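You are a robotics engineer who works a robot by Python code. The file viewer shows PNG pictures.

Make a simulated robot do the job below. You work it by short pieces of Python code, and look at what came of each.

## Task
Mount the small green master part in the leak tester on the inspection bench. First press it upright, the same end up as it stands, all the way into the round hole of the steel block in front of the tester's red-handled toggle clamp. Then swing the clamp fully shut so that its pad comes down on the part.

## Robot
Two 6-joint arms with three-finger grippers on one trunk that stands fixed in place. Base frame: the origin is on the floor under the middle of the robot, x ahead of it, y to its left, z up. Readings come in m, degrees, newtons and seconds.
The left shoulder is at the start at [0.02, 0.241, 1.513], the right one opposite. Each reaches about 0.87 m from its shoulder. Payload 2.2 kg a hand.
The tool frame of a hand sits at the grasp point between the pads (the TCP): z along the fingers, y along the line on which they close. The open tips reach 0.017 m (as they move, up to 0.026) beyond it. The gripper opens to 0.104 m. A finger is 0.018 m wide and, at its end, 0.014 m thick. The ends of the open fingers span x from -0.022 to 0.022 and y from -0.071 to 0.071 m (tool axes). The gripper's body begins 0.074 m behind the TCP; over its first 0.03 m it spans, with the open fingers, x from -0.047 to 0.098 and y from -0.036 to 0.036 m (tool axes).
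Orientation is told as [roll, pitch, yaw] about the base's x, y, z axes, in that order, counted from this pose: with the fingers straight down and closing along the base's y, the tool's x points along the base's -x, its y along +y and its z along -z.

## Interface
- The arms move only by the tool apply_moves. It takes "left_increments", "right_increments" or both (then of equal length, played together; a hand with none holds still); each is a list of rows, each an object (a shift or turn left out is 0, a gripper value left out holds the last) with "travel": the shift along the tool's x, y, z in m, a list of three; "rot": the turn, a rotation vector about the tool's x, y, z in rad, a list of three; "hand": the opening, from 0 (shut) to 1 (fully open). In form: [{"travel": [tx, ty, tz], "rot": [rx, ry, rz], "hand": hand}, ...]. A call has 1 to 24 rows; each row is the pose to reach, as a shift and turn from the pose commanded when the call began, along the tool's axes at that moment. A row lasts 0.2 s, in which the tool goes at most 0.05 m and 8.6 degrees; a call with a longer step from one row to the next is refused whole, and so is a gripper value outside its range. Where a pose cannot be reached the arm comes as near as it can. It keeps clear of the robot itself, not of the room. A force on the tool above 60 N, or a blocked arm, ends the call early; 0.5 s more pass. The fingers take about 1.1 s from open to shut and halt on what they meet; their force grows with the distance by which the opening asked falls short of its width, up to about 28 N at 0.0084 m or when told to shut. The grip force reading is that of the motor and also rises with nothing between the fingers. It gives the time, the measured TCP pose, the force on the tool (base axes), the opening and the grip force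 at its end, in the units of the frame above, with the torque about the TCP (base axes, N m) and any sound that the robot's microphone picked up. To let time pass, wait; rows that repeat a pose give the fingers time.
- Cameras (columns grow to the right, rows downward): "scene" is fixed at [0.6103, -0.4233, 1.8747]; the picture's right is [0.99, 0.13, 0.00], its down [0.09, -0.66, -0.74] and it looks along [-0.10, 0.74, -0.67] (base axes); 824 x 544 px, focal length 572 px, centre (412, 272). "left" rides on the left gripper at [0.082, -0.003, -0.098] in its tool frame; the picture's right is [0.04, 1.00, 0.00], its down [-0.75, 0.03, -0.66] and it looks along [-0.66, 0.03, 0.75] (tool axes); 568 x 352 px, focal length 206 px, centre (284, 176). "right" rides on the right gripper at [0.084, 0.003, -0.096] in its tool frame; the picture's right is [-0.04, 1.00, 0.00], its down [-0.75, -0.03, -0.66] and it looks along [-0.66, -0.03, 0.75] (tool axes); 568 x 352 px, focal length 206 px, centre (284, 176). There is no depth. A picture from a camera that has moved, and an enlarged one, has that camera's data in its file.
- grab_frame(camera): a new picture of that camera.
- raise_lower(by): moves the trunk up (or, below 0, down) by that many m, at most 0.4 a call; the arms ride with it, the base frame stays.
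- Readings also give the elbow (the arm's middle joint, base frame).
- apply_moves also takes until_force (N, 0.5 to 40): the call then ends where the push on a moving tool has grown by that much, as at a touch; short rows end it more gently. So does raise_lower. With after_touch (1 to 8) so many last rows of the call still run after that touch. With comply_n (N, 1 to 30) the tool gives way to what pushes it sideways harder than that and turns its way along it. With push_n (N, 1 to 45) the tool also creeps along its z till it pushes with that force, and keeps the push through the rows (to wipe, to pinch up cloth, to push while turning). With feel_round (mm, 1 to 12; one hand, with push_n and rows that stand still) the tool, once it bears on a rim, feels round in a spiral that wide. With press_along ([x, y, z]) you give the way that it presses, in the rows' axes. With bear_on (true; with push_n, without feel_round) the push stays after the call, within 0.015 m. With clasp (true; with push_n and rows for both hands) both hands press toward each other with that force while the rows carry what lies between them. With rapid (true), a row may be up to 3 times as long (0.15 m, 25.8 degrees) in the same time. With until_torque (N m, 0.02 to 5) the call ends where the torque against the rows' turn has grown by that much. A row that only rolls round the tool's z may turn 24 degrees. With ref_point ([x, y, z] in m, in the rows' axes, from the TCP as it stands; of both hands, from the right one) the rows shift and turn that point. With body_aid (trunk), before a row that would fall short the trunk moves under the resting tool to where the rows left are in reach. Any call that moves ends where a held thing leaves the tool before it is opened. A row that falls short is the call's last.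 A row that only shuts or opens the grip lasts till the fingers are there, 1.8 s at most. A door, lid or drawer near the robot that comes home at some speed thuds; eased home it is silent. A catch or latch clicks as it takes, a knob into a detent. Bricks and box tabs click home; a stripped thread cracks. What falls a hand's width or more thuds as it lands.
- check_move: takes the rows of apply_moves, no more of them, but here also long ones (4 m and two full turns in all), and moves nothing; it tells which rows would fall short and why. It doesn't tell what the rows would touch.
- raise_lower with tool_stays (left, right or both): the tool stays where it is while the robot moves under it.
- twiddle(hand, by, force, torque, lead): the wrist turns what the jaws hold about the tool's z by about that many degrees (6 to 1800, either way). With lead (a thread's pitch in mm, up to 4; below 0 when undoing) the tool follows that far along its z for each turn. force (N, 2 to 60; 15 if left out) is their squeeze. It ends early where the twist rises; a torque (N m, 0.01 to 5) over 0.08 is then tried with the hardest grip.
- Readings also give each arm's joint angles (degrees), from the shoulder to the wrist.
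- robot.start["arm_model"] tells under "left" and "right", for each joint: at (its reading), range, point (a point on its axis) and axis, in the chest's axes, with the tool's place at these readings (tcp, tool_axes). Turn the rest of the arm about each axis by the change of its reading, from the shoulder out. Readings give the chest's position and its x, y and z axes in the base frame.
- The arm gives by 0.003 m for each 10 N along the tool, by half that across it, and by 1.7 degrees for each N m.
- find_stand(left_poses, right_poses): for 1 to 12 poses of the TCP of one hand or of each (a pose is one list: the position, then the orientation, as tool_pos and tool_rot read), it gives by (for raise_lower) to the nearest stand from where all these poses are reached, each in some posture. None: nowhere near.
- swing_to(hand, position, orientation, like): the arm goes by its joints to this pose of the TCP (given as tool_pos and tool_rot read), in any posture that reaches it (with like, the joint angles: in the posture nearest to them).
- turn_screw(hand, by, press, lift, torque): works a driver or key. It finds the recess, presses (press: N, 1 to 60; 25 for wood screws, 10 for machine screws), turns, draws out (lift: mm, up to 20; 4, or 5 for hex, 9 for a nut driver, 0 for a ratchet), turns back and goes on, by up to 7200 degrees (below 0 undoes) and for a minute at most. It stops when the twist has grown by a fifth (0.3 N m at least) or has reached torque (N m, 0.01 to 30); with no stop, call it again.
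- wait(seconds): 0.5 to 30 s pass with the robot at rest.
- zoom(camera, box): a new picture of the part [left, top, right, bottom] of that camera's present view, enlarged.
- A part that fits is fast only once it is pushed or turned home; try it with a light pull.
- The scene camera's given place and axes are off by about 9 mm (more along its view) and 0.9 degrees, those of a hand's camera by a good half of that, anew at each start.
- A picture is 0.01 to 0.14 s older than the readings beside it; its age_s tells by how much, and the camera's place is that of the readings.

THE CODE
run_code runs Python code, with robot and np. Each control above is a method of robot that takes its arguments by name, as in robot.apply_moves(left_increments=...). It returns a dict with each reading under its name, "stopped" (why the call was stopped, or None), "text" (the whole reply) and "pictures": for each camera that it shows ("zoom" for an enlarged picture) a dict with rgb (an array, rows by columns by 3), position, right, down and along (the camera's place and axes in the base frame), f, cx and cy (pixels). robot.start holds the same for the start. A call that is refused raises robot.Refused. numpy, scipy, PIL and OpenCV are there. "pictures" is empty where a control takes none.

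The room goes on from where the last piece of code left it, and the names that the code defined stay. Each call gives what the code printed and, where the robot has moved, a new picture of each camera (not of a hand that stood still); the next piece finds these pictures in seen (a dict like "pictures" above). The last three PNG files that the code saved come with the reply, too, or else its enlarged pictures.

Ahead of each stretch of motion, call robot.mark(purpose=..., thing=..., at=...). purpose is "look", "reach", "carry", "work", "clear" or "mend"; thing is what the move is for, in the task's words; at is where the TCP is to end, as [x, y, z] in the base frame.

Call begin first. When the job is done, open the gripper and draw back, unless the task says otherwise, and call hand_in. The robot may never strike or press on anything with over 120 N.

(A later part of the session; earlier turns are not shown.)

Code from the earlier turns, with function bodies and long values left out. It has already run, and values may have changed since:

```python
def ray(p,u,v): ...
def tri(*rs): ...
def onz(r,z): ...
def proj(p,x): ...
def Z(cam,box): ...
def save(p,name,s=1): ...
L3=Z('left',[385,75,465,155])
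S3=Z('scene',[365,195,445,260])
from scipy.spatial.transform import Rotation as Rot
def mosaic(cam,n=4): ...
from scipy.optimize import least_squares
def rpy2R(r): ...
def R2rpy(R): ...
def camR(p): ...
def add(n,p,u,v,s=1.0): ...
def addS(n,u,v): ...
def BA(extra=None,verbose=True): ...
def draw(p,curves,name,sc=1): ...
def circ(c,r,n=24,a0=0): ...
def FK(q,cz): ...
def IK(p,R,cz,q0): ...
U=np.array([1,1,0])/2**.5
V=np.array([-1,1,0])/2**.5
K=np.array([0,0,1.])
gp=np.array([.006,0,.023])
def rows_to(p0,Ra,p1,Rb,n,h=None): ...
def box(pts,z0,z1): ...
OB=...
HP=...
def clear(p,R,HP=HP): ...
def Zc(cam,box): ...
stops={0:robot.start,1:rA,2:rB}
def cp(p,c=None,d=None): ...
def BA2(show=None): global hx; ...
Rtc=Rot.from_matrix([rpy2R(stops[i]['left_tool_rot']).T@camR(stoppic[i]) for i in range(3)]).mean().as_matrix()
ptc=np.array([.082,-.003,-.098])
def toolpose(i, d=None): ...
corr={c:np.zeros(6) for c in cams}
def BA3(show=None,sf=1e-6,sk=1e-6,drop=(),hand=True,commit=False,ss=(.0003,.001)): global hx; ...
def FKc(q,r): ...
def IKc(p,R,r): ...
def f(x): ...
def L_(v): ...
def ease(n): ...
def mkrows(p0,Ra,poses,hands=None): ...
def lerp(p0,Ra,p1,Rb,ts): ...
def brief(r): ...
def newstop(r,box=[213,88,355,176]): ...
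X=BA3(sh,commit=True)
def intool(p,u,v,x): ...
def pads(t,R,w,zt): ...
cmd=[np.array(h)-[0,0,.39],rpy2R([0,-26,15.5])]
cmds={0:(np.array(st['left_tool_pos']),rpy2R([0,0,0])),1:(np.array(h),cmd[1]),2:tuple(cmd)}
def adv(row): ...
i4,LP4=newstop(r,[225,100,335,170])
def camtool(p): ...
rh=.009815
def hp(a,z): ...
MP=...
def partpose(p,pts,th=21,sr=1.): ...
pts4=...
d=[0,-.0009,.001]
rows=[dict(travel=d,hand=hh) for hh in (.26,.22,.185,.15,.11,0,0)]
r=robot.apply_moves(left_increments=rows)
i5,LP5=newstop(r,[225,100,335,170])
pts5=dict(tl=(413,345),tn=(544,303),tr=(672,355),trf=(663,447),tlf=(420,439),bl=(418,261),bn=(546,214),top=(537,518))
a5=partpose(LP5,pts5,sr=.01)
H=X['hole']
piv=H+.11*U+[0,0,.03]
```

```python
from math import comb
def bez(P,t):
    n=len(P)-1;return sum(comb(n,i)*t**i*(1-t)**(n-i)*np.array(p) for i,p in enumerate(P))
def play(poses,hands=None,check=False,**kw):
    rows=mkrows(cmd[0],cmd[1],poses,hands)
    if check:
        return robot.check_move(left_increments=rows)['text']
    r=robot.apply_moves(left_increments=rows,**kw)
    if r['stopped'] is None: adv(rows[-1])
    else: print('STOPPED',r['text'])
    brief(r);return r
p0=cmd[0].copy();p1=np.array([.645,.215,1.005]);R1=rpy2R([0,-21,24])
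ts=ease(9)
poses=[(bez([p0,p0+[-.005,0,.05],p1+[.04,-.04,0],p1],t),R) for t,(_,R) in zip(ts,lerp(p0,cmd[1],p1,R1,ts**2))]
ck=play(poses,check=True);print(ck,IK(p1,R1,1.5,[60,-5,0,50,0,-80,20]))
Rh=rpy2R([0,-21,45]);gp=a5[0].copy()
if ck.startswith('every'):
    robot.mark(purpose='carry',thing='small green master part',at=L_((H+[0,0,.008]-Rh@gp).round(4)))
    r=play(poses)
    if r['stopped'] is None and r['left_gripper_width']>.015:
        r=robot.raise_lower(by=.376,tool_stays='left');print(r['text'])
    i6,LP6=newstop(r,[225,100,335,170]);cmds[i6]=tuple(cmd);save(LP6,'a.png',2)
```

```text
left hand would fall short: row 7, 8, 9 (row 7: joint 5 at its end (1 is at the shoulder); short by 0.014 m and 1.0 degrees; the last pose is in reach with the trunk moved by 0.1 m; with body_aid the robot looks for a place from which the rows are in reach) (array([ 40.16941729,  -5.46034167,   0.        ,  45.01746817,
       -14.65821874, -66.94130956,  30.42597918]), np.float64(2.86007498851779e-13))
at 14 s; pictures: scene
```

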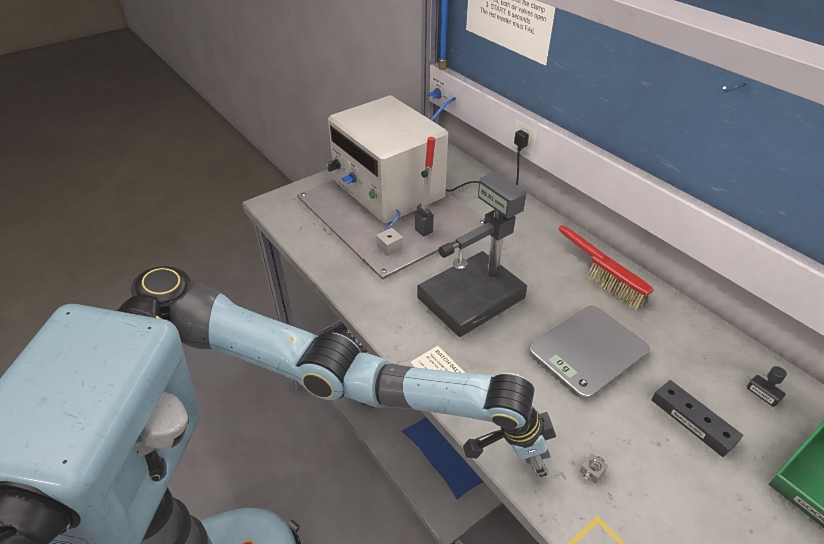

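```python
for x in (.645,.655,.665,.675):
  for z in (.975,.99,1.005):
    p1=np.array([x,.215,z]);R1=rpy2R([0,-21,22])
    print(x,z,IKc(p1,R1,stops[5])[0].round(0),[np.round(a,0) for a in IK(p1,R1,1.5,[60,-5,0,50,0,-80,20])])
```

```text
0.645 0.975 [  60.   -9.    0.   85.  -18. -115.   17.] [array([ 42.,  -5.,   0.,  36., -14., -60.,  30.]), np.float64(0.0)]
0.645 0.99 [  61.   -9.    0.   85.  -19. -115.   17.] [array([ 41.,  -5.,   0.,  41., -14., -63.,  29.]), np.float64(0.0)]
0.645 1.005 [  62.   -9.    0.   84.  -20. -115.   16.] [array([ 40.,  -5.,   0.,  46., -14., -67.,  28.]), np.float64(0.0)]
0.655 0.975 [  62.   -8.    0.   81.  -17. -115.   18.] [array([ 46.,  -5.,   0.,  28., -15., -56.,  31.]), np.float64(0.0)]
0.655 0.99 [  63.   -8.    0.   81.  -17. -115.   17.] [array([ 44.,  -5.,   0.,  35., -14., -61.,  30.]), np.float64(0.0)]
0.655 1.005 [  64.   -8.    0.   81.  -18. -115.   17.] [array([ 43.,  -5.,   0.,  40., -14., -64.,  29.]), np.float64(0.0)]
0.665 0.975 [  64.   -7.    0.   78.  -15. -115.   18.] [array([ 55.,  -5.,   0.,  11., -16., -48.,  34.]), np.float64(1.0)]
0.665 0.99 [  65.   -7.    0.   78.  -16. -115.   18.] [array([ 49.,  -5.,   0.,  26., -14., -57.,  31.]), np.float64(0.0)]
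0.665 1.005 [  67.   -8.    0.   77.  -16. -115.   18.] [array([ 47.,  -5.,   0.,  33., -14., -62.,  30.]), np.float64(0.0)]
0.675 0.975 [  65.   -7.    0.   75.  -14. -115.   19.] [array([ 55.,  -4.,   0.,  11., -15., -47.,  34.]), np.float64(8.0)]
0.675 0.99 [  67.   -7.    0.   74.  -14. -115.   19.] [array([ 57.,  -5.,   0.,  11., -15., -49.,  34.]), np.float64(2.0)]
0.675 1.005 [  69.   -7.    0.   73.  -15. -115.   19.] [array([ 52.,  -5.,   0.,  24., -14., -57.,  31.]), np.float64(0.0)]
at 14 s; pictures: none, as the robot has not moved
```

```python
p1=np.array([.715,.165,.975]);R1=rpy2R([0,-21,19])
print(IKc(p1,R1,stops[5]))
p2=p1+[0,0,.21];print(IK(p2,R1,1.334,[60,-5,0,50,0,-80,20]))
p3=H+[0,0,.0165+.03]-Rh@gp
sh_=np.array([(H-[.3846,.6795,.9513])@U,(H-[.3846,.6795,.9513])@V,.004])
OB={n:(a+sh_,b+sh_) for n,(a,b) in OB.items()}
HPc=HP.copy();HPc[:12,1]*=.6;HPc=np.r_[HPc,[[.011,0,.04]]]
def carry(p2,R1,n=20):
    ts=ease(n)
    return [(bez([p2,p2+[-.12,.13,.02],p3+[.03,-.10,.27],p3+[0,0,.08],p3],t),R) for t,(_,R) in zip(ts,lerp(p2,R1,p3,Rh,ts))]
q=[60,-5,0,50,0,-80,20];pp=p2;ok=True
for p,R in carry(p2,R1,22):
    q,e=IK(p,R,1.5,q);c=clear(p,R,HPc);print(p.round(3),round(np.linalg.norm(p-pp),3),q.round(0),round(e,1),c);pp=p;ok&=e<.1
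p0=cmd[0].copy();ts=ease(6)
poses=[(bez([p0,p0+[-.002,0,.022],p1+[.02,-.02,-.006],p1],t),R) for t,(_,R) in zip(ts,lerp(p0,cmd[1],p1,R1,ts**2))]
ck=play(poses,check=True);print(ck)
if ck.startswith('every') and ok:
    robot.mark(purpose='carry',thing='small green master part',at=L_((H+[0,0,.008]-Rh@gp).round(4)))
    r=play(poses)
    if r['stopped'] is None and r['left_gripper_width']>.015:
        r=robot.raise_lower(by=.21);brief(r)
        if r['stopped'] is None:
            r=robot.raise_lower(by=.166,tool_stays='left');print(r['text'])
    i6,LP6=newstop(r,[225,100,335,170]);save(LP6,'a.png',2)
```

```text
(array([  72.45276148,  -10.84541049,    0.        ,   58.65352303,
        -14.65532317, -105.98207181,   21.78511395]), np.float64(4.2654691003858416e-13))
(array([ 72.70175698,  -9.74475892,   0.        ,  44.75184188,
       -12.64810546, -98.62924305,  23.83294602]), np.float64(3.501962544827964e-13))
[0.702 0.179 1.187] 0.019 [ 56.  -9.   0.  48. -14. -85.  25.] 0.0 {'head': 0.312, 'garm': 0.278, 'tester': 0.628, 'lever': 0.563}
[0.687 0.198 1.191] 0.025 [ 52.  -7.   0.  57. -13. -90.  23.] 0.0 {'head': 0.292, 'garm': 0.256, 'tester': 0.606, 'lever': 0.541}
[0.668 0.221 1.195] 0.03 [ 48.  -5.   0.  65. -12. -94.  22.] 0.0 {'head': 0.267, 'garm': 0.228, 'tester': 0.577, 'lever': 0.512}
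[0.646 0.249 1.2  ] 0.036 [ 45.  -2.   0.  73. -10. -98.  21.] 0.0 {'head': 0.238, 'garm': 0.196, 'tester': 0.542, 'lever': 0.477}
[0.622 0.282 1.205] 0.041 [  41.    2.    0.   81.   -7. -102.   20.] 0.0 {'head': 0.209, 'garm': 0.162, 'tester': 0.503, 'lever': 0.438}
[0.597 0.318 1.21 ] 0.045 [  38.    7.    0.   88.   -2. -106.   21.] 0.0 {'head': 0.18, 'garm': 0.127, 'tester': 0.46, 'lever': 0.394}
[0.57  0.357 1.213] 0.047 [  34.   14.    0.   93.    4. -108.   22.] 0.0 {'head': 0.158, 'garm': 0.098, 'tester': 0.413, 'lever': 0.348}
[0.544 0.398 1.215] 0.049 [  31.   22.    0.   97.   12. -109.   26.] 0.0 {'head': 0.146, 'garm': 0.081, 'tester': 0.366, 'lever': 0.301}
[0.518 0.44  1.213] 0.049 [  26.   31.    0.  100.   22. -107.   30.] 0.0 {'head': 0.136, 'garm': 0.062, 'tester': 0.318, 'lever': 0.255}
[0.494 0.48  1.208] 0.048 [  21.   41.    0.  101.   31. -103.   34.] 0.0 {'head': 0.129, 'garm': 0.054, 'tester': 0.271, 'lever': 0.211}
[0.472 0.519 1.199] 0.045 [ 15.  50.   0. 101.  39. -96.  38.] 0.0 {'head': 0.128, 'garm': 0.066, 'tester': 0.227, 'lever': 0.171}
[0.452 0.554 1.187] 0.042 [  9.  58.   0. 100.  46. -88.  41.] 0.0 {'head': 0.125, 'garm': 0.072, 'tester': 0.184, 'lever': 0.137}
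[0.435 0.586 1.172] 0.039 [  2.  65.   0.  97.  51. -79.  42.] 0.0 {'head': 0.126, 'garm': 0.092, 'tester': 0.146, 'lever': 0.112}
[0.421 0.613 1.154] 0.035 [ -3.  68.   0.  94.  54. -72.  42.] 0.0 {'head': 0.134, 'garm': 0.116, 'tester': 0.113, 'lever': 0.095}
[0.41  0.635 1.134] 0.032 [ -6.  69.   0.  90.  56. -68.  41.] 0.0 {'head': 0.144, 'garm': 0.138, 'tester': 0.088, 'lever': 0.087}
[0.402 0.653 1.113] 0.028 [ -7.  68.   0.  86.  55. -65.  40.] 0.0 {'head': 0.155, 'garm': 0.157, 'tester': 0.069, 'lever': 0.081}
[0.396 0.666 1.093] 0.025 [ -7.  65.   0.  83.  54. -63.  38.] 0.0 {'head': 0.164, 'garm': 0.171, 'tester': 0.054, 'lever': 0.076}
[0.393 0.675 1.074] 0.022 [ -5.  63.   0.  79.  52. -62.  36.] 0.0 {'head': 0.171, 'garm': 0.181, 'tester': 0.044, 'lever': 0.074}
[0.39  0.681 1.057] 0.018 [ -4.  60.   0.  76.  50. -61.  34.] 0.0 {'head': 0.175, 'garm': 0.187, 'tester': 0.038, 'lever': 0.074}
[0.389 0.685 1.042] 0.015 [ -2.  58.   0.  73.  48. -61.  33.] 0.0 {'head': 0.178, 'garm': 0.191, 'tester': 0.034, 'lever': 0.072}
[0.388 0.686 1.031] 0.012 [ -1.  56.   0.  71.  47. -60.  33.] 0.0 {'head': 0.179, 'garm': 0.193, 'tester': 0.032, 'lever': 0.071}
[0.388 0.687 1.022] 0.009 [ -0.  55.   0.  70.  45. -60.  32.] 0.0 {'head': 0.179, 'garm': 0.194, 'tester': 0.031, 'lever': 0.071}
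every row is in reach
{'stopped': None, 'time_s': 15.9, 'left_tool_pos': [0.7151, 0.1654, 0.9735], 'left_tool_rot': [0.0, -21.0, 18.9], 'left_contact_force': [-0.8, -0.7, -0.2], 'left_wrist_torque': [0.02, 0.0, 0.01], 'left_gripper_width': 0.0181, 'left_grip_force': 28.0, 'left_joint angles': [72.4, -11.0, 0.0, 58.7, -14.7, -106.0, 21.7], 'left_elbow': [0.3673, 0.177, 1.0137], "left joints allow a turn about the tool's z of": [190.0, -150.0], 'chest position': [0.029, -0.0003, 1.1242]}
{'stopped': None, 'time_s': 19.1, 'left_tool_pos': [0.7149, 0.1642, 1.1844], 'left_tool_rot': [0.0, -21.1, 19.0], 'left_contact_force': [-0.1, -0.1, 0.4], 'left_wrist_torque': [0.0, 0.01, -0.01], 'left_gripper_width': 0.0181, 'left_grip_force': 27.9, 'left_joint angles': [72.3, -10.1, 0.0, 47.4, -13.0, -100.0, 23.5], 'left_elbow': [0.3537, 0.1813, 1.2537], 'chest position': [0.0045, 0.0005, 1.3331]}
time_s: 22.2
left_tool_pos: [0.7161, 0.1649, 1.184]
left_tool_rot: [0.0, -21.1, 19.0]
left_contact_force: [0.2, 0.3, 0.0]
left_wrist_torque: [0.02, 0.01, 0.0]
left_gripper_width: 0.0181
left_grip_force: 27.7
left_joint angles: [60.1, -9.5, 0.0, 39.6, -14.1, -81.0, 26.3]
left_elbow: [0.3309, 0.1817, 1.3612]
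right_tool_pos: [0.5062, -0.2406, 1.072]
right_tool_rot: [0.1, 3.5, 0.0]
right_contact_force: [-0.3, 0.1, -0.7]
right_wrist_torque: [0.0, 0.03, 0.0]
right_gripper_width: 0.104
right_grip_force: 0.0
right_joint angles: [28.2, 0.0, 0.0, 80.5, 0.0, -112.1, 0.0]
right_elbow: [0.2064, -0.2419, 1.2117]
trunk travel left (down, up): [-0.691, 0.051]
chest position: [0.0005, -0.0002, 1.4993]
chest axes: [[1.0, 0.0, -0.0011], [0.0, 1.0, 0.0], [0.0011, 0.0, 1.0]]
stop 6 tool [0.7157 0.1655 1.1828] [ -0.1  -21.02  19.  ]
at 22 s; pictures: scene, right, left, a.png
```

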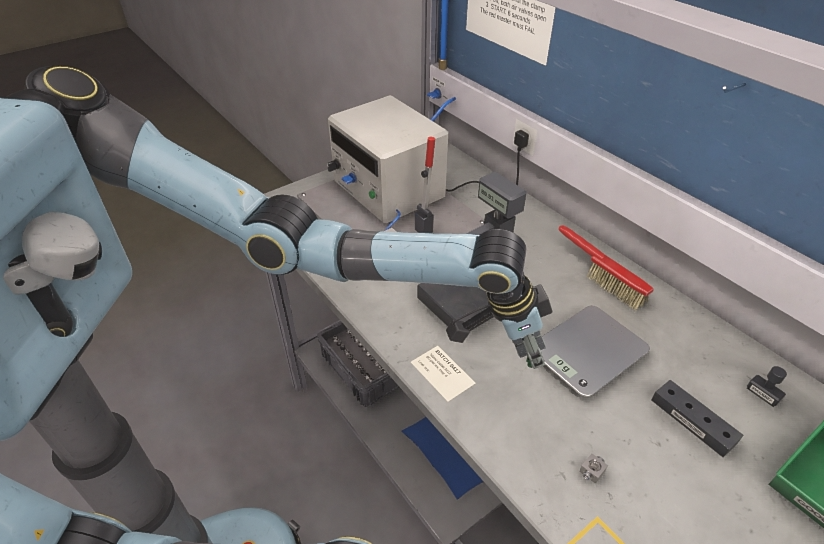

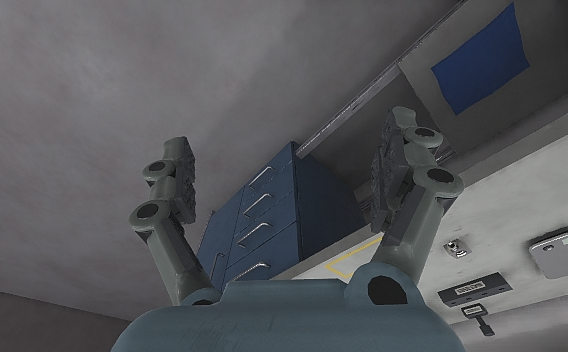

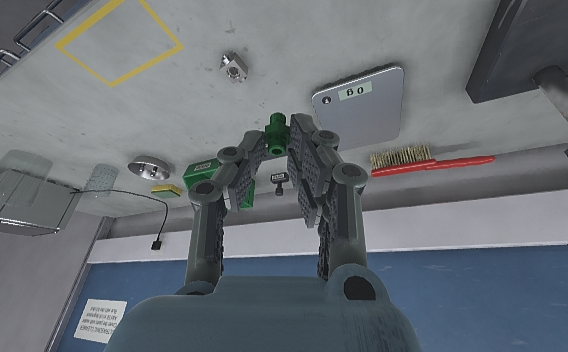

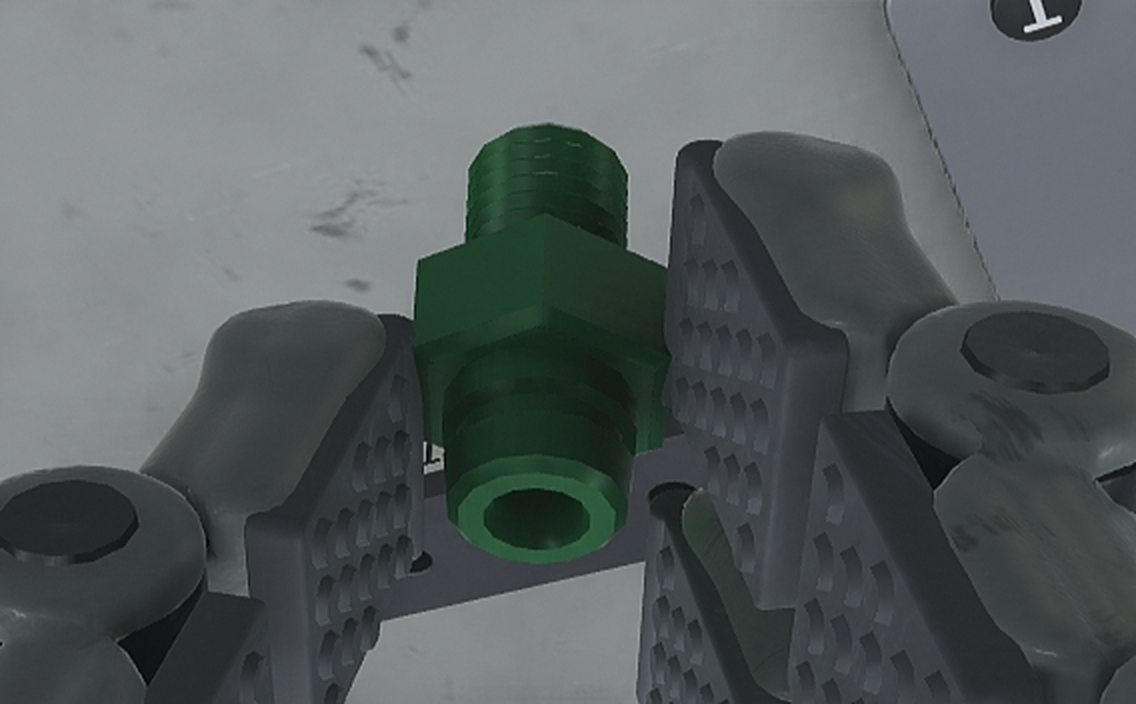

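```python
cmd[0]=cmd[0]+[0,0,.21];cmds[6]=tuple(cmd)
p3=H+[0,0,.0165+.021]-Rh@gp
poses=carry(cmd[0].copy(),cmd[1].copy(),23)
ck=play(poses,check=True);print(ck)
if ck.startswith('every'):
    r=play(poses);print(cmd[0])
    i7,LP7=newstop(r,[213,65,355,153]);cmds[i7]=tuple(cmd);save(LP7,'a.png',2)
    SH7=Zc('scene',[330,170,467,260]);save(SH7,'b.png',2)
```

```text
every row is in reach
{'stopped': None, 'time_s': 27.7, 'left_tool_pos': [0.3878, 0.6871, 1.0132], 'left_tool_rot': [0.3, -20.9, 44.8], 'left_contact_force': [0.6, -0.4, 0.0], 'left_wrist_torque': [-0.01, 0.0, 0.05], 'left_gripper_width': 0.0181, 'left_grip_force': 27.8, 'left_joint angles': [0.1, 53.7, 0.0, 68.7, 44.3, -59.5, 31.6], 'left_elbow': [0.0527, 0.5192, 1.297], "left joints allow a turn about the tool's z of": [200.0, -140.0], 'chest position': [0.0003, 0.0002, 1.4993]}
[0.38828161 0.68690261 1.01334772]
stop 7 tool [0.3885 0.688  1.0124] [  0.23 -20.87  44.95]
at 28 s; pictures: scene, left, a.png, b.png
```

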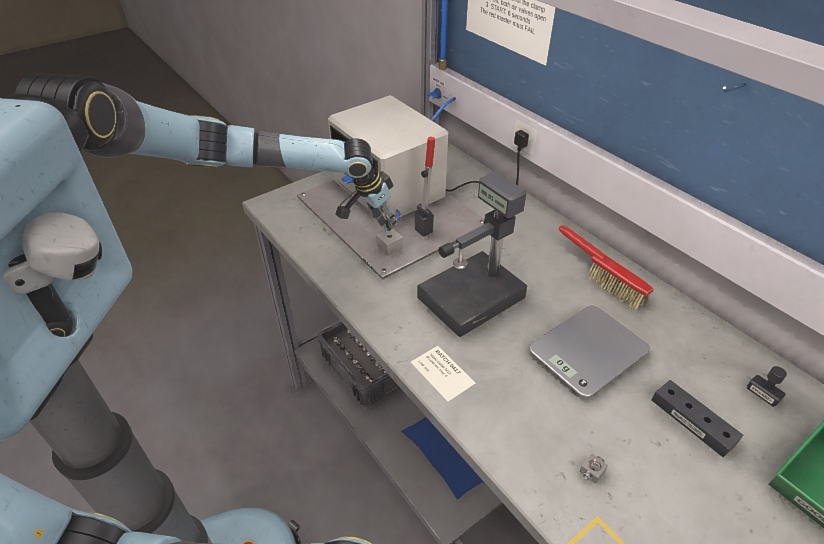

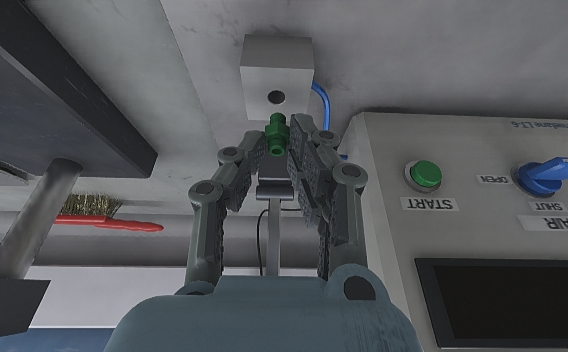

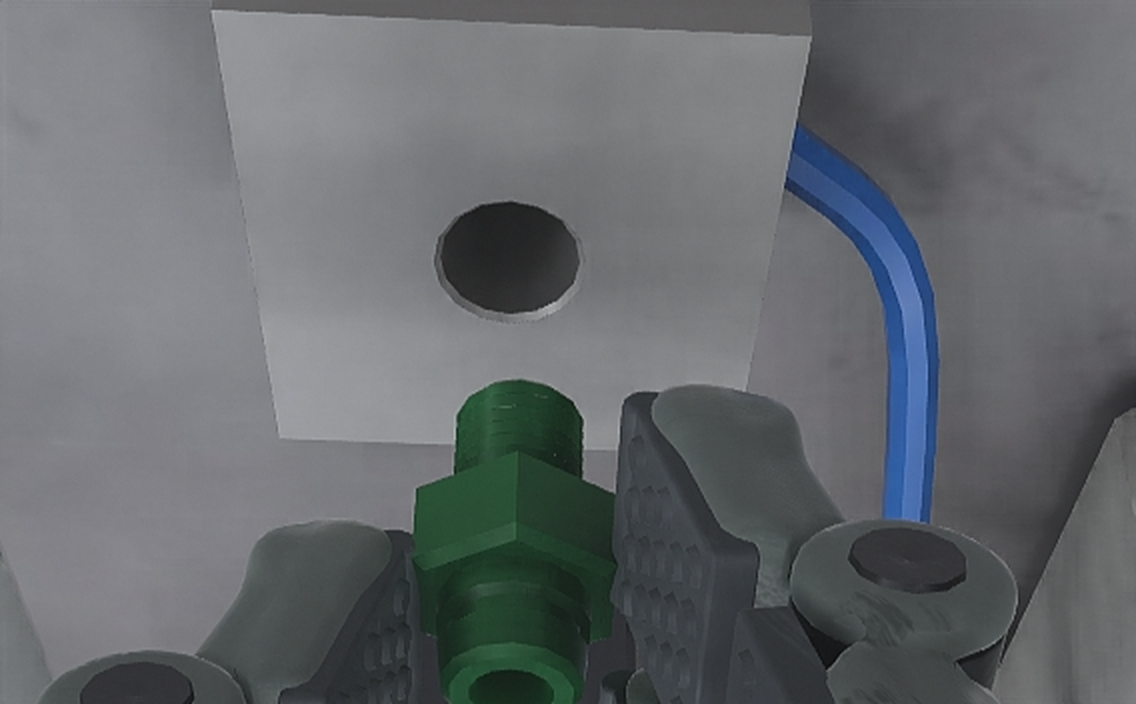

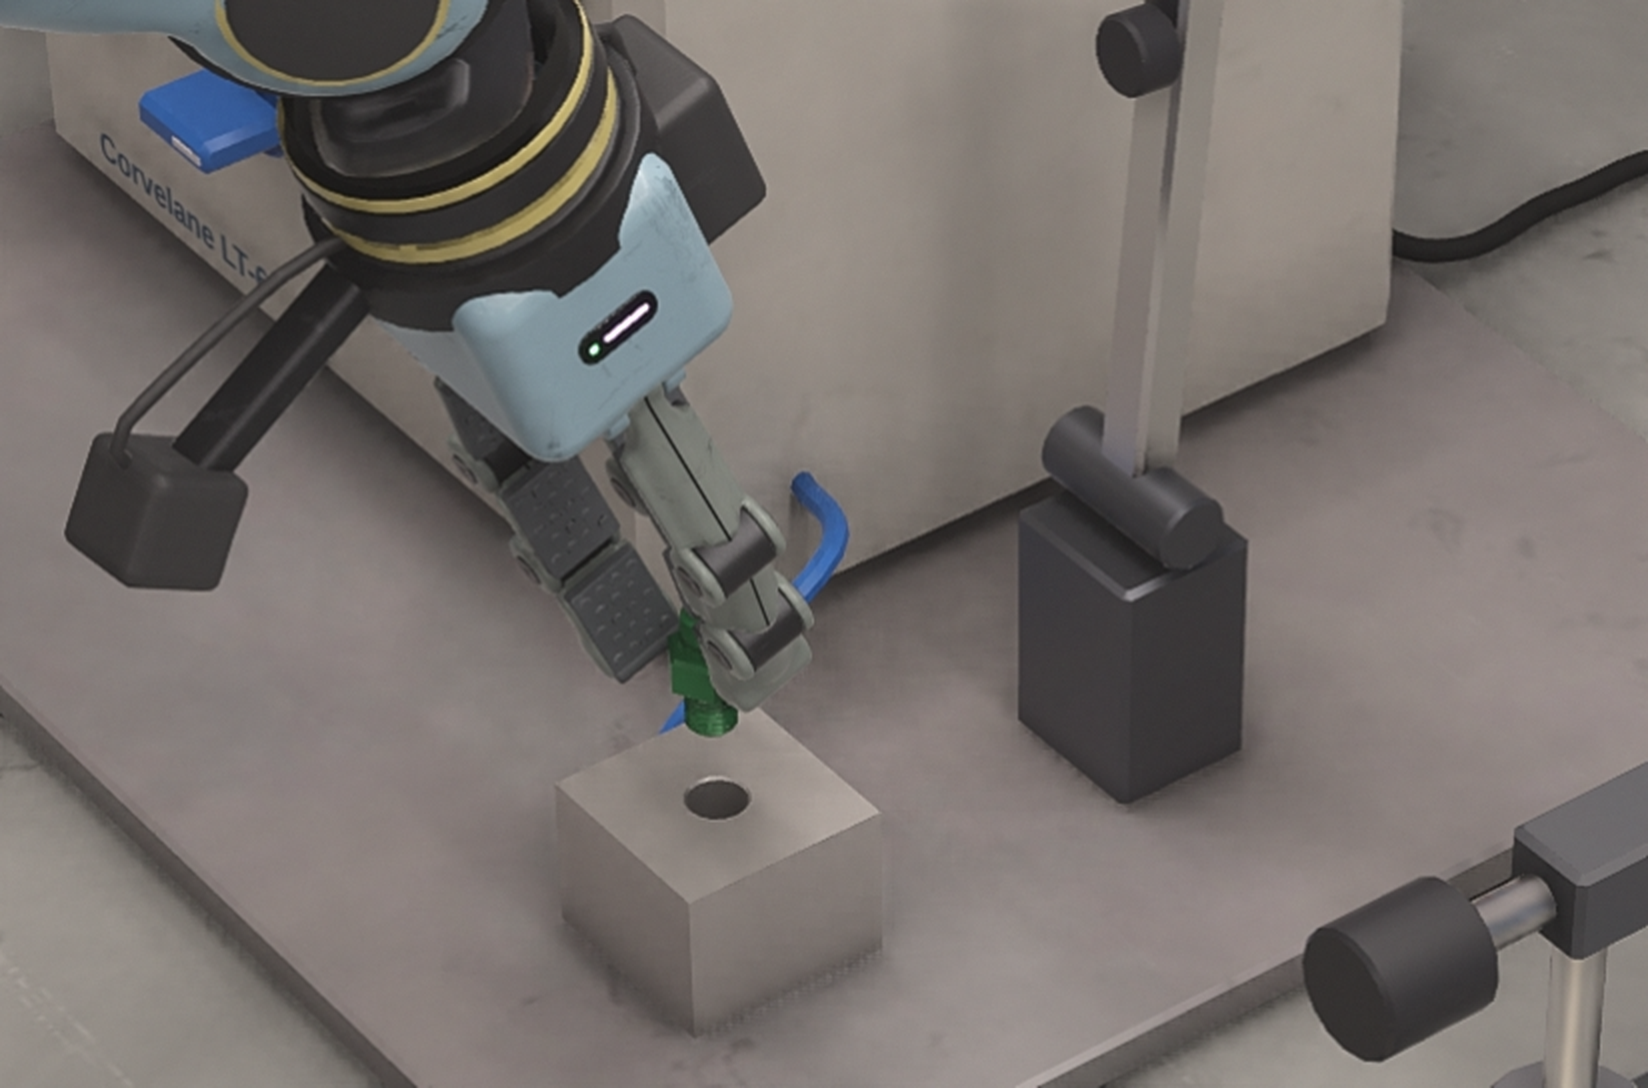

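```python
for a,b in [('b1','b2'),('b2','b3'),('b3','b4'),('b4','b1')]:print(np.linalg.norm(X[a]-X[b]).round(4),end=' ')
def blockpose(p,pts,R,side=.05,sr=.002):
    q=camtool(p);hh=side/2
    M=dict(b1=hh*(U+V),b2=hh*(U-V),b3=hh*(-U-V),b4=hh*(V-U),hole=-.0002*U)
    def f(x):
        Rr=R.T@Rot.from_rotvec(x[3:]).as_matrix()
        return np.r_[np.concatenate([proj(q,x[:3]+Rr@M[n])-np.array(uv)/2 for n,uv in pts.items()]),x[3:]/sr*.5]
    s=least_squares(f,[.006,0,.05,0,0,0],x_scale='jac')
    print('hole in tool',(s.x[:3]*1e3).round(2),np.degrees(s.x[3:]).round(2),s.fun.round(1));return s.x[:3]
def uvk(d):return (np.array([d@U,d@V,d[2]])*1e3).round(2)
t,R=toolpose(7);print()
foot=a5[0]+a5[1]@[0,0,-.0165]
b7=dict(b3=(212,11),b4=(811,37),b2=(279,438),hole=(509.5,262))
for sr in (1,.002):
    ht=blockpose(LP7,b7,R,sr=sr);print('hole - foot',uvk(R@(ht-foot)))
print('axis',uvk(R@a5[1][:,2]))
# the same from the scene camera, anchored on the hole
s7=cp(SH7);Hs=onz(ray(s7,717/2,797/2),H[2]);print(Hs,H)
def partcurves(t,R,a=a5):
    def c(z,r,n=24):return [t+R@(a[0]+a[1]@x) for x in circ([0,0,z-.0165],r,n)]
    return [c(0,.005),c(.001,.00575),c(.0128,rh,6),c(.0204,rh,6),c(.03,.005)]
ts_=Hs-R@ht
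Q=Zc('scene',[370,218,410,244]);draw(Q,partcurves(ts_,R)+[circ(Hs,.007)],'b.png',2)
draw(LP7,partcurves(t,R)+[circ(t+R@ht,.0069),circ(t+R@ht-[0,0,.0006],.0063)],'a.png',3)
```

```text
0.0496 0.0498 0.0498 0.0494 
hole in tool [17.93 -1.57 58.04] [-0.35 -0.19  0.02] [ 0.   0.  -0.  -0.1 -0.  -0.1  0.1  0.1 -0.  -0.   0. ]
hole - foot [  0.27  -1.57 -20.19]
hole in tool [17.92 -1.57 57.99] [-0.05 -0.05  0.08] [-0.  -0.4 -0.1  0.3  0.1 -0.1  0.1  0.3 -0.2 -0.2  0.3]
hole - foot [  0.26  -1.56 -20.13]
axis [  -2.54   -1.77 1000.  ]
[0.39074395 0.69022081 0.95191693] [0.39079834 0.68956162 0.95191693]
at 28 s; pictures: b.png, a.png
```

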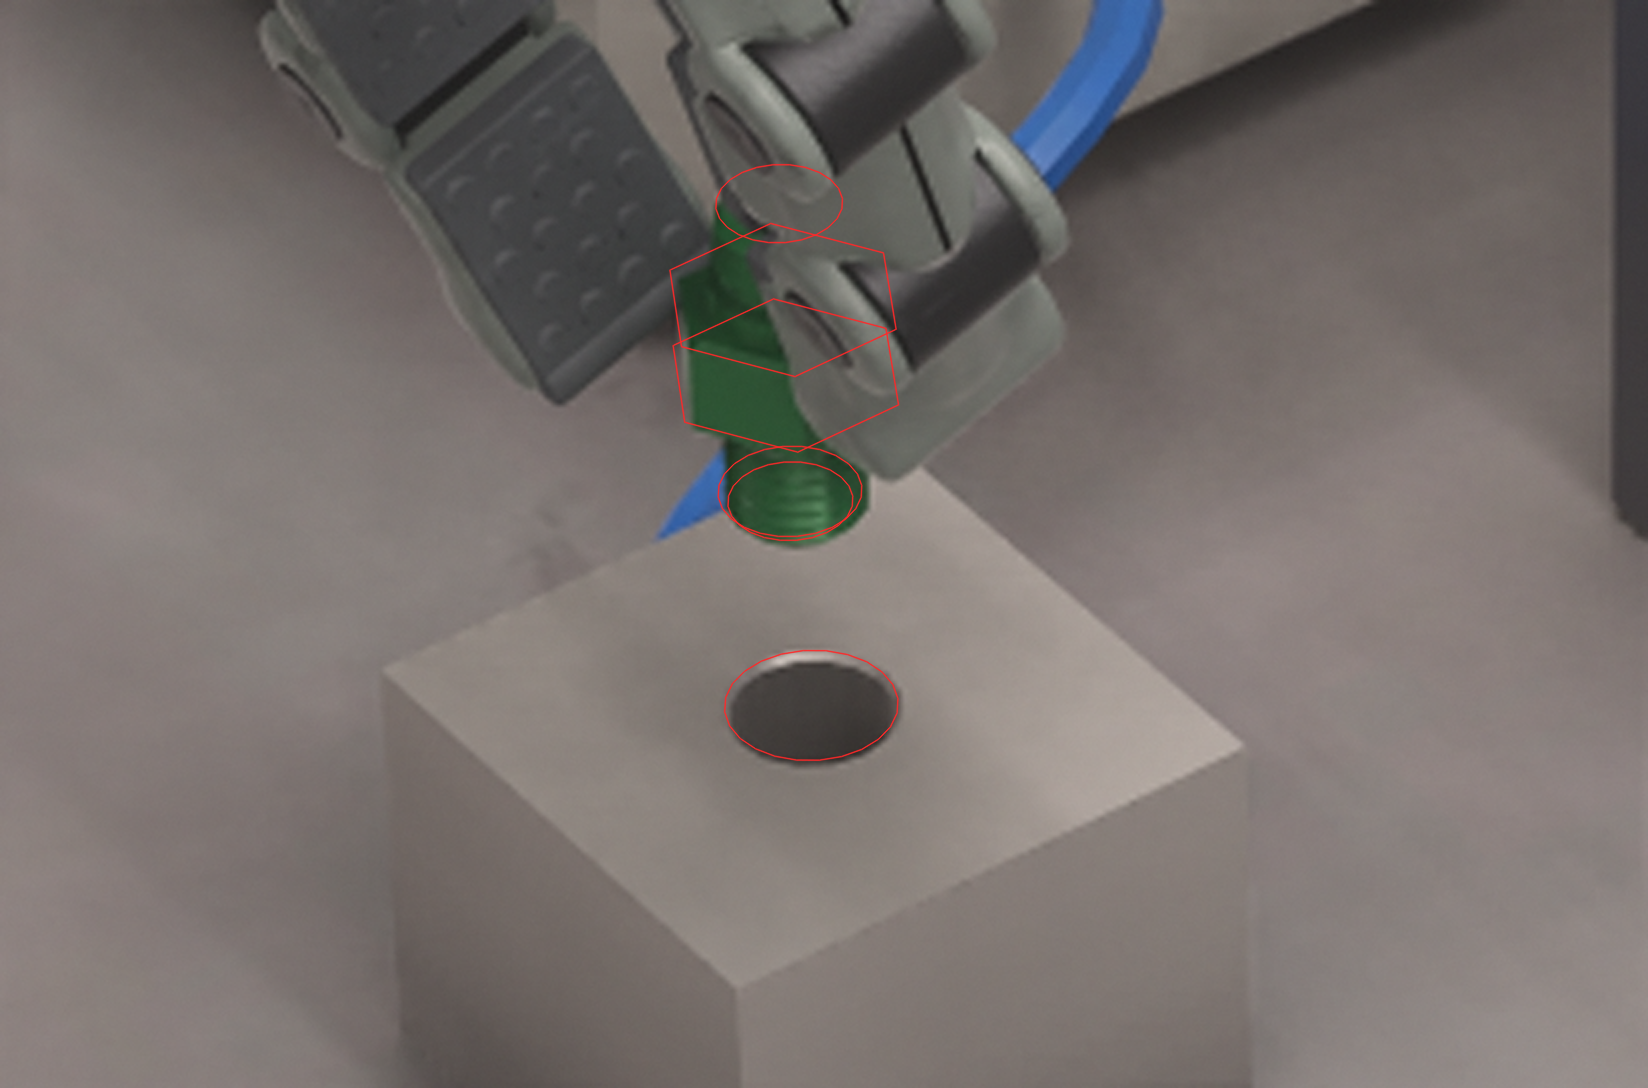

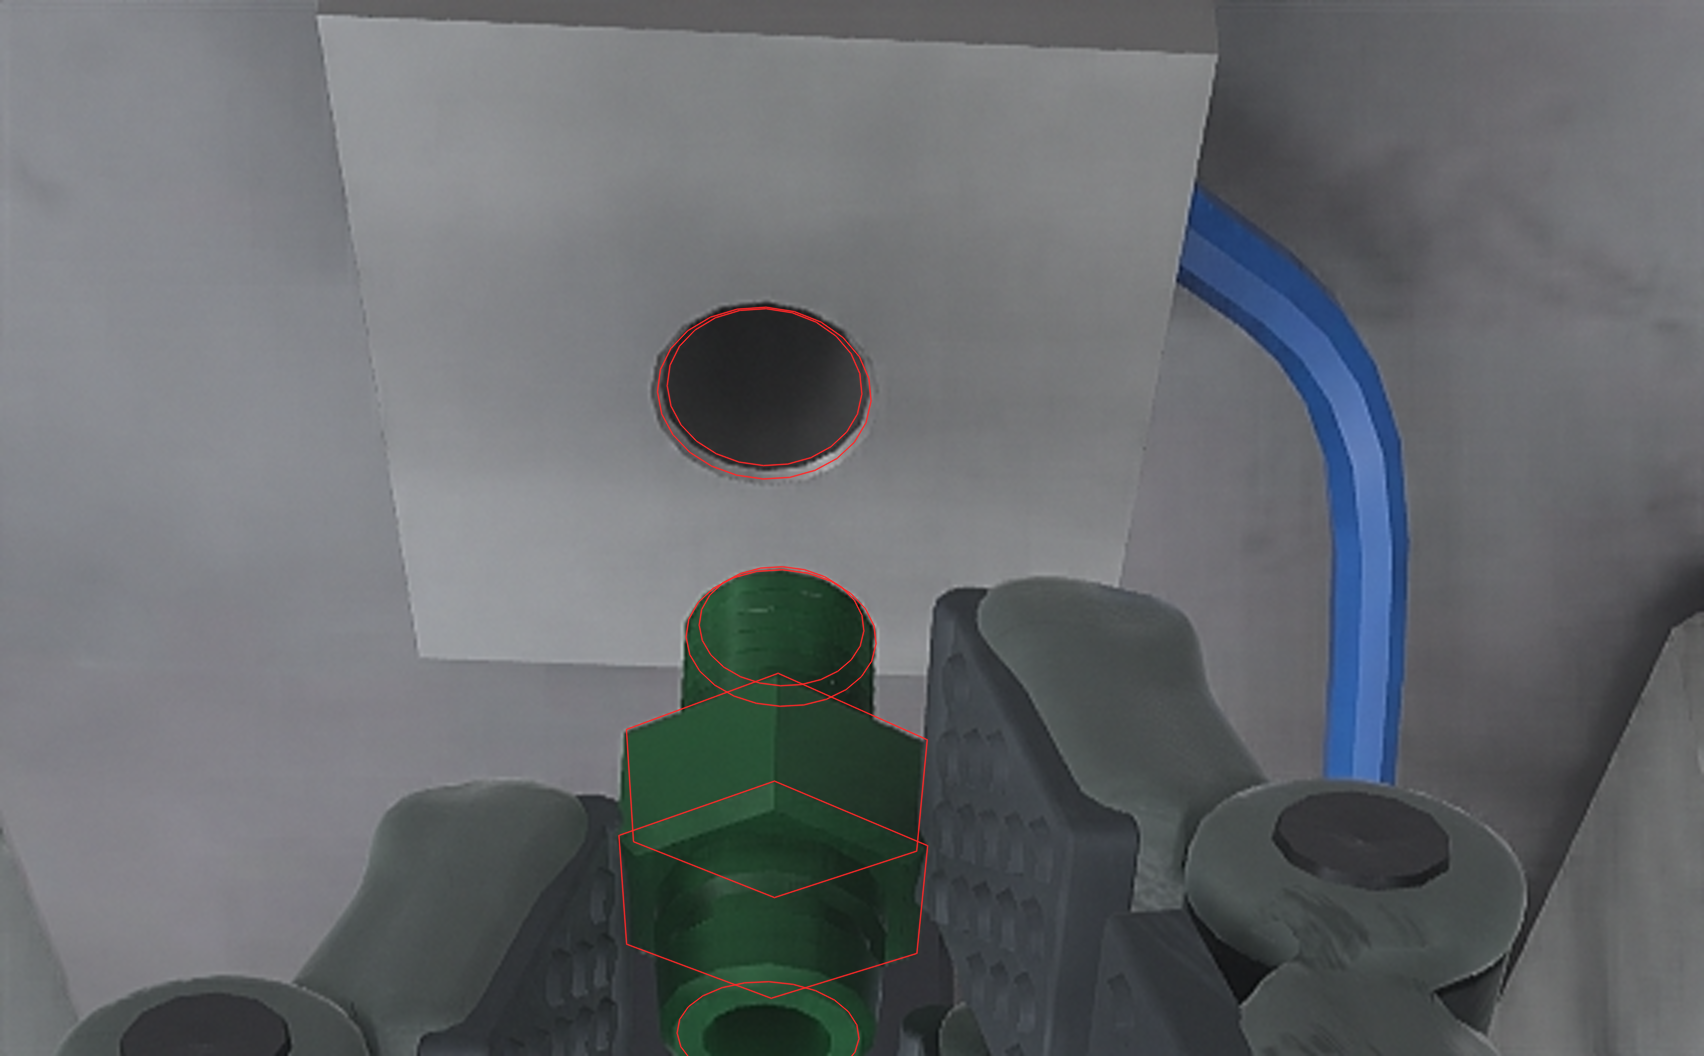

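```python
p0=cmd[0].copy();d=-.0002*U-.0015*V-.0165*K
r=play([(p0+d*t,cmd[1]) for t in ease(3)])
i8,LP8=newstop(r,[213,70,355,158]);cmds[i8]=tuple(cmd);save(LP8,'a.png',2)
Q8=Zc('scene',[370,218,410,244]);save(Q8,'b.png',1)
```

```text
{'stopped': None, 'time_s': 28.7, 'left_tool_pos': [0.3882, 0.686, 0.9967], 'left_tool_rot': [0.2, -20.9, 44.8], 'left_contact_force': [0.4, 0.5, -1.0], 'left_wrist_torque': [-0.02, 0.02, 0.0], 'left_gripper_width': 0.0181, 'left_grip_force': 27.4, 'left_joint angles': [1.6, 51.4, 0.0, 65.8, 42.7, -58.2, 29.8], 'left_elbow': [0.0542, 0.5083, 1.2891], "left joints allow a turn about the tool's z of": [200.0, -140.0], 'chest position': [0.0004, 0.0002, 1.4993]}
stop 8 tool [0.3896 0.6868 0.9957] [  0.16 -20.83  44.96]
at 29 s; pictures: scene, left, a.png, b.png
```

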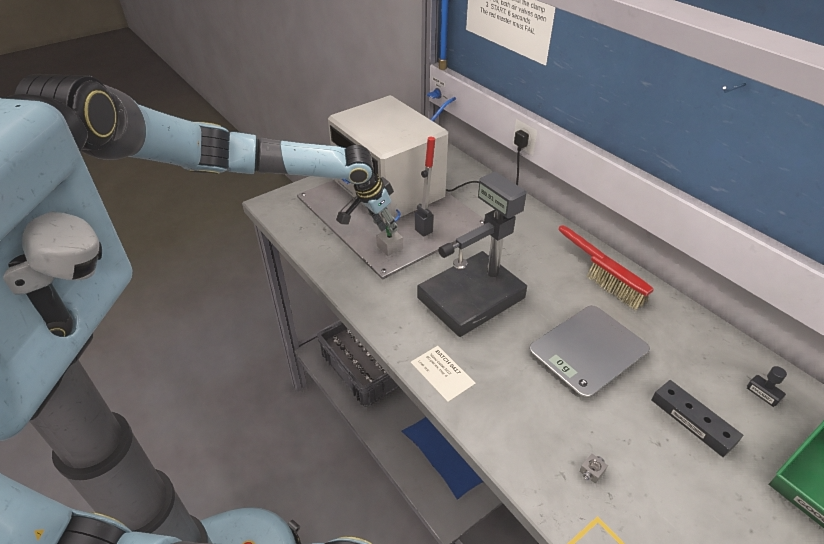

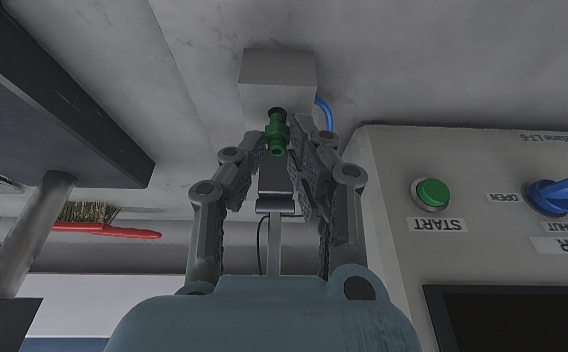

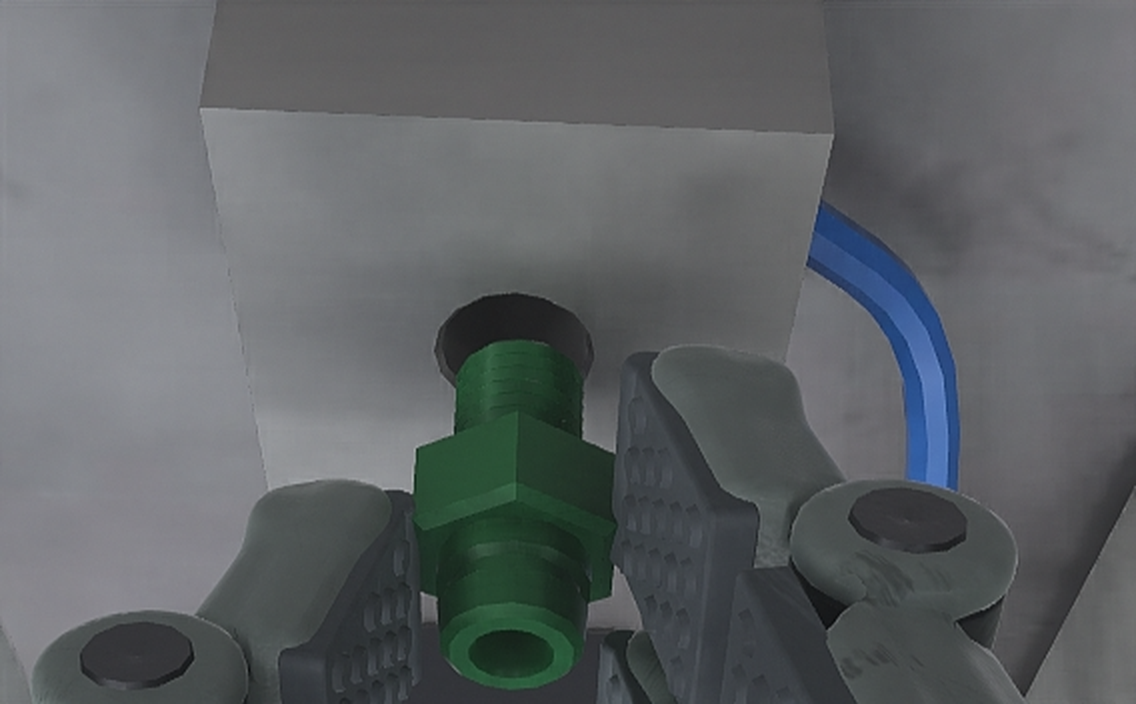

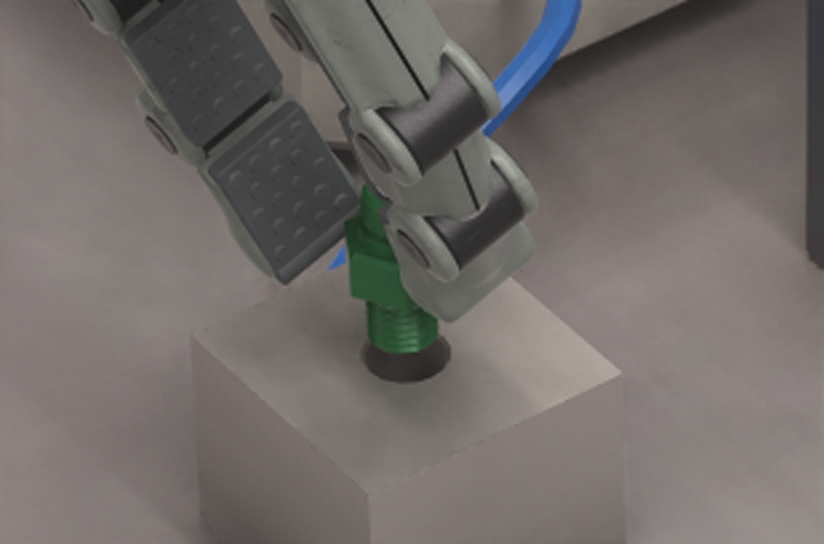

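```python
t,R=toolpose(8)
ht=blockpose(LP8,dict(b3=(200,108),b4=(834,134),hole=(514.5,352)),R);print(uvk(R@(ht-foot)))
p0=cmd[0].copy()-.0005*V
robot.mark(purpose='work',thing='small green master part into the round hole of the steel block',at=L_((p0-.0116*K).round(4)))
r=play([(p0-z*K,cmd[1]) for z in (.001,.003,.005,.007,.009,.0105,.0116)],until_force=6)
i9,LP9=newstop(r,[213,70,355,158]);cmds[i9]=tuple(cmd);save(LP9,'a.png',2)
Q9=Zc('scene',[370,218,410,244]);save(Q9,'b.png',1)
```

```text
hole in tool [11.81 -0.62 42.49] [-0.05 -0.05  0.09] [ 0.  -0.4 -0.   0.3  0.   0.  -0.2 -0.2  0.4]
[ 0.45 -0.68 -3.48]
{'stopped': None, 'time_s': 30.6, 'left_tool_pos': [0.3891, 0.6855, 0.985], 'left_tool_rot': [0.3, -20.9, 44.8], 'left_contact_force': [0.7, 0.4, 0.7], 'left_wrist_torque': [0.04, -0.01, -0.01], 'left_gripper_width': 0.0181, 'left_grip_force': 27.8, 'left_joint angles': [2.7, 49.8, 0.0, 63.7, 41.5, -57.2, 28.7], 'left_elbow': [0.0597, 0.5039, 1.2813], "left joints allow a turn about the tool's z of": [200.0, -140.0], 'chest position': [0.0004, 0.0003, 1.4993]}
stop 9 tool [0.3897 0.6868 0.9851] [  0.18 -20.91  44.87]
at 31 s; pictures: scene, left, a.png, b.png
```

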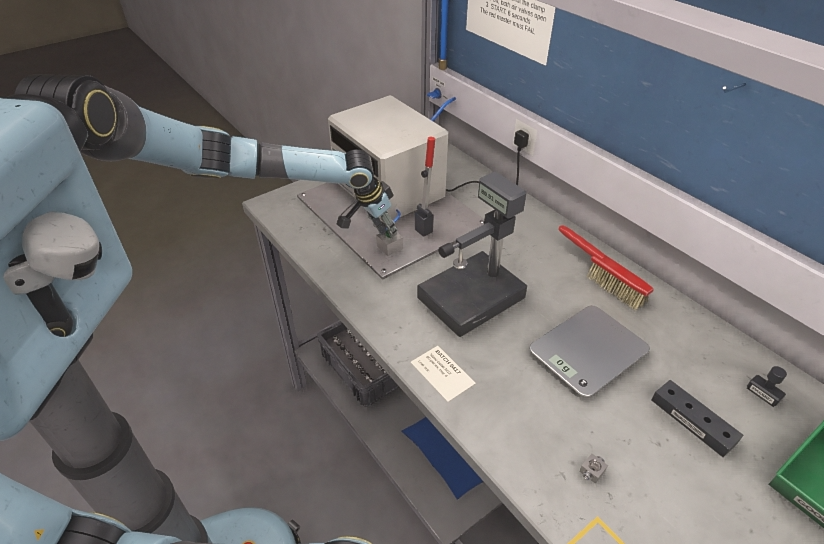

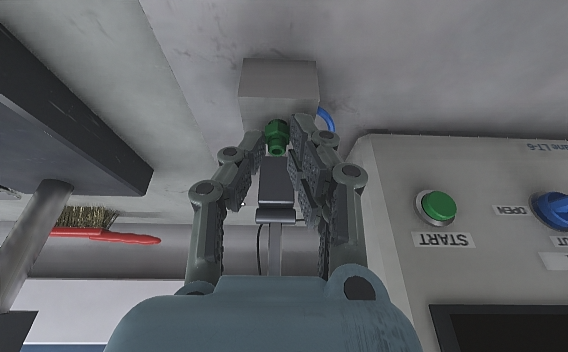

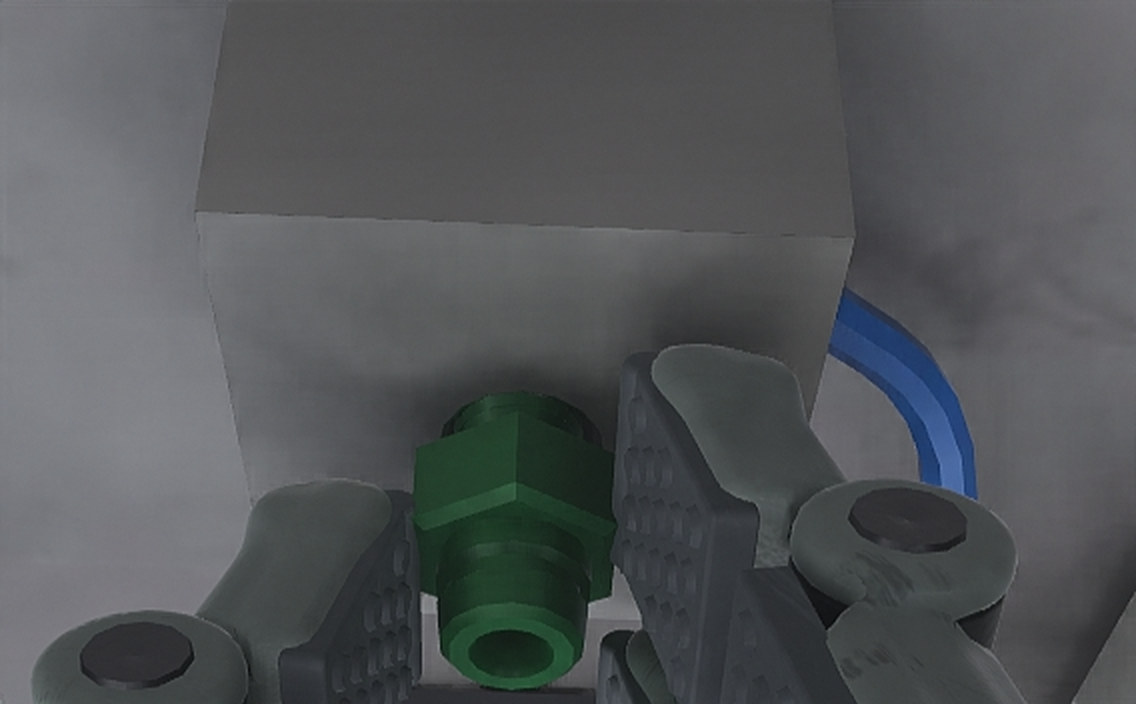

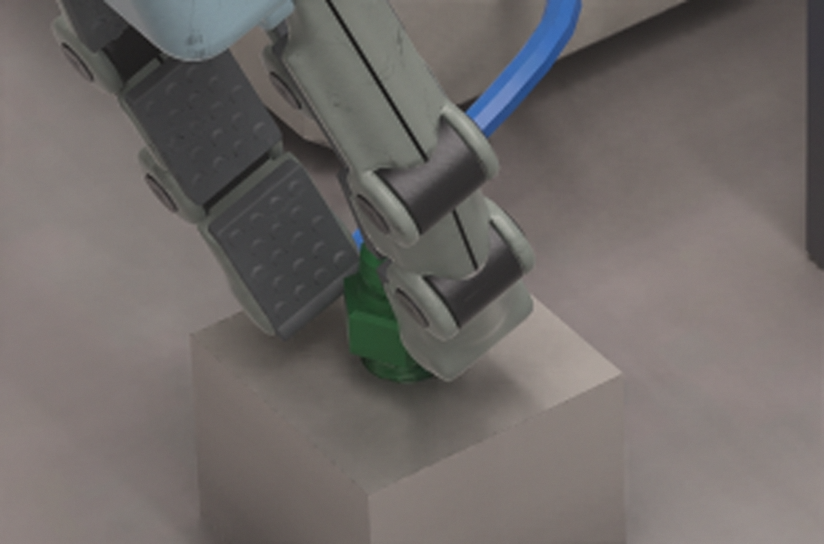

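```python
t,R=toolpose(9)
ht=blockpose(LP9,dict(b3=(194,211),b4=(855,238)),R,sr=.0005);print(uvk(R@(ht-foot)))
Hs=onz(ray(cp(Q),812/2,708/2),H[2])
tt=Hs-R@ht
o,d=ray(camtool(LP9),642/2,352/2)
pt,e=tri((tt+R@o,R@d),ray(cp(Q9),277,337));print(uvk(pt-Hs),e,(R.T@(pt-tt)*1e3).round(1))
draw(Q9,partcurves(tt,R)+[circ(Hs,.0072)],'b.png',2)
```

```text
hole in tool [ 7.71  0.27 31.8 ] [-0. -0.  0.] [ 0.  -0.2 -0.   0.2 -0.  -0.   0. ]
[0.47 0.18 7.98]
[-18.64   9.23   6.45] [0.0002, 0.0002] [22.8  9.5 19.1]
at 31 s; pictures: b.png
```

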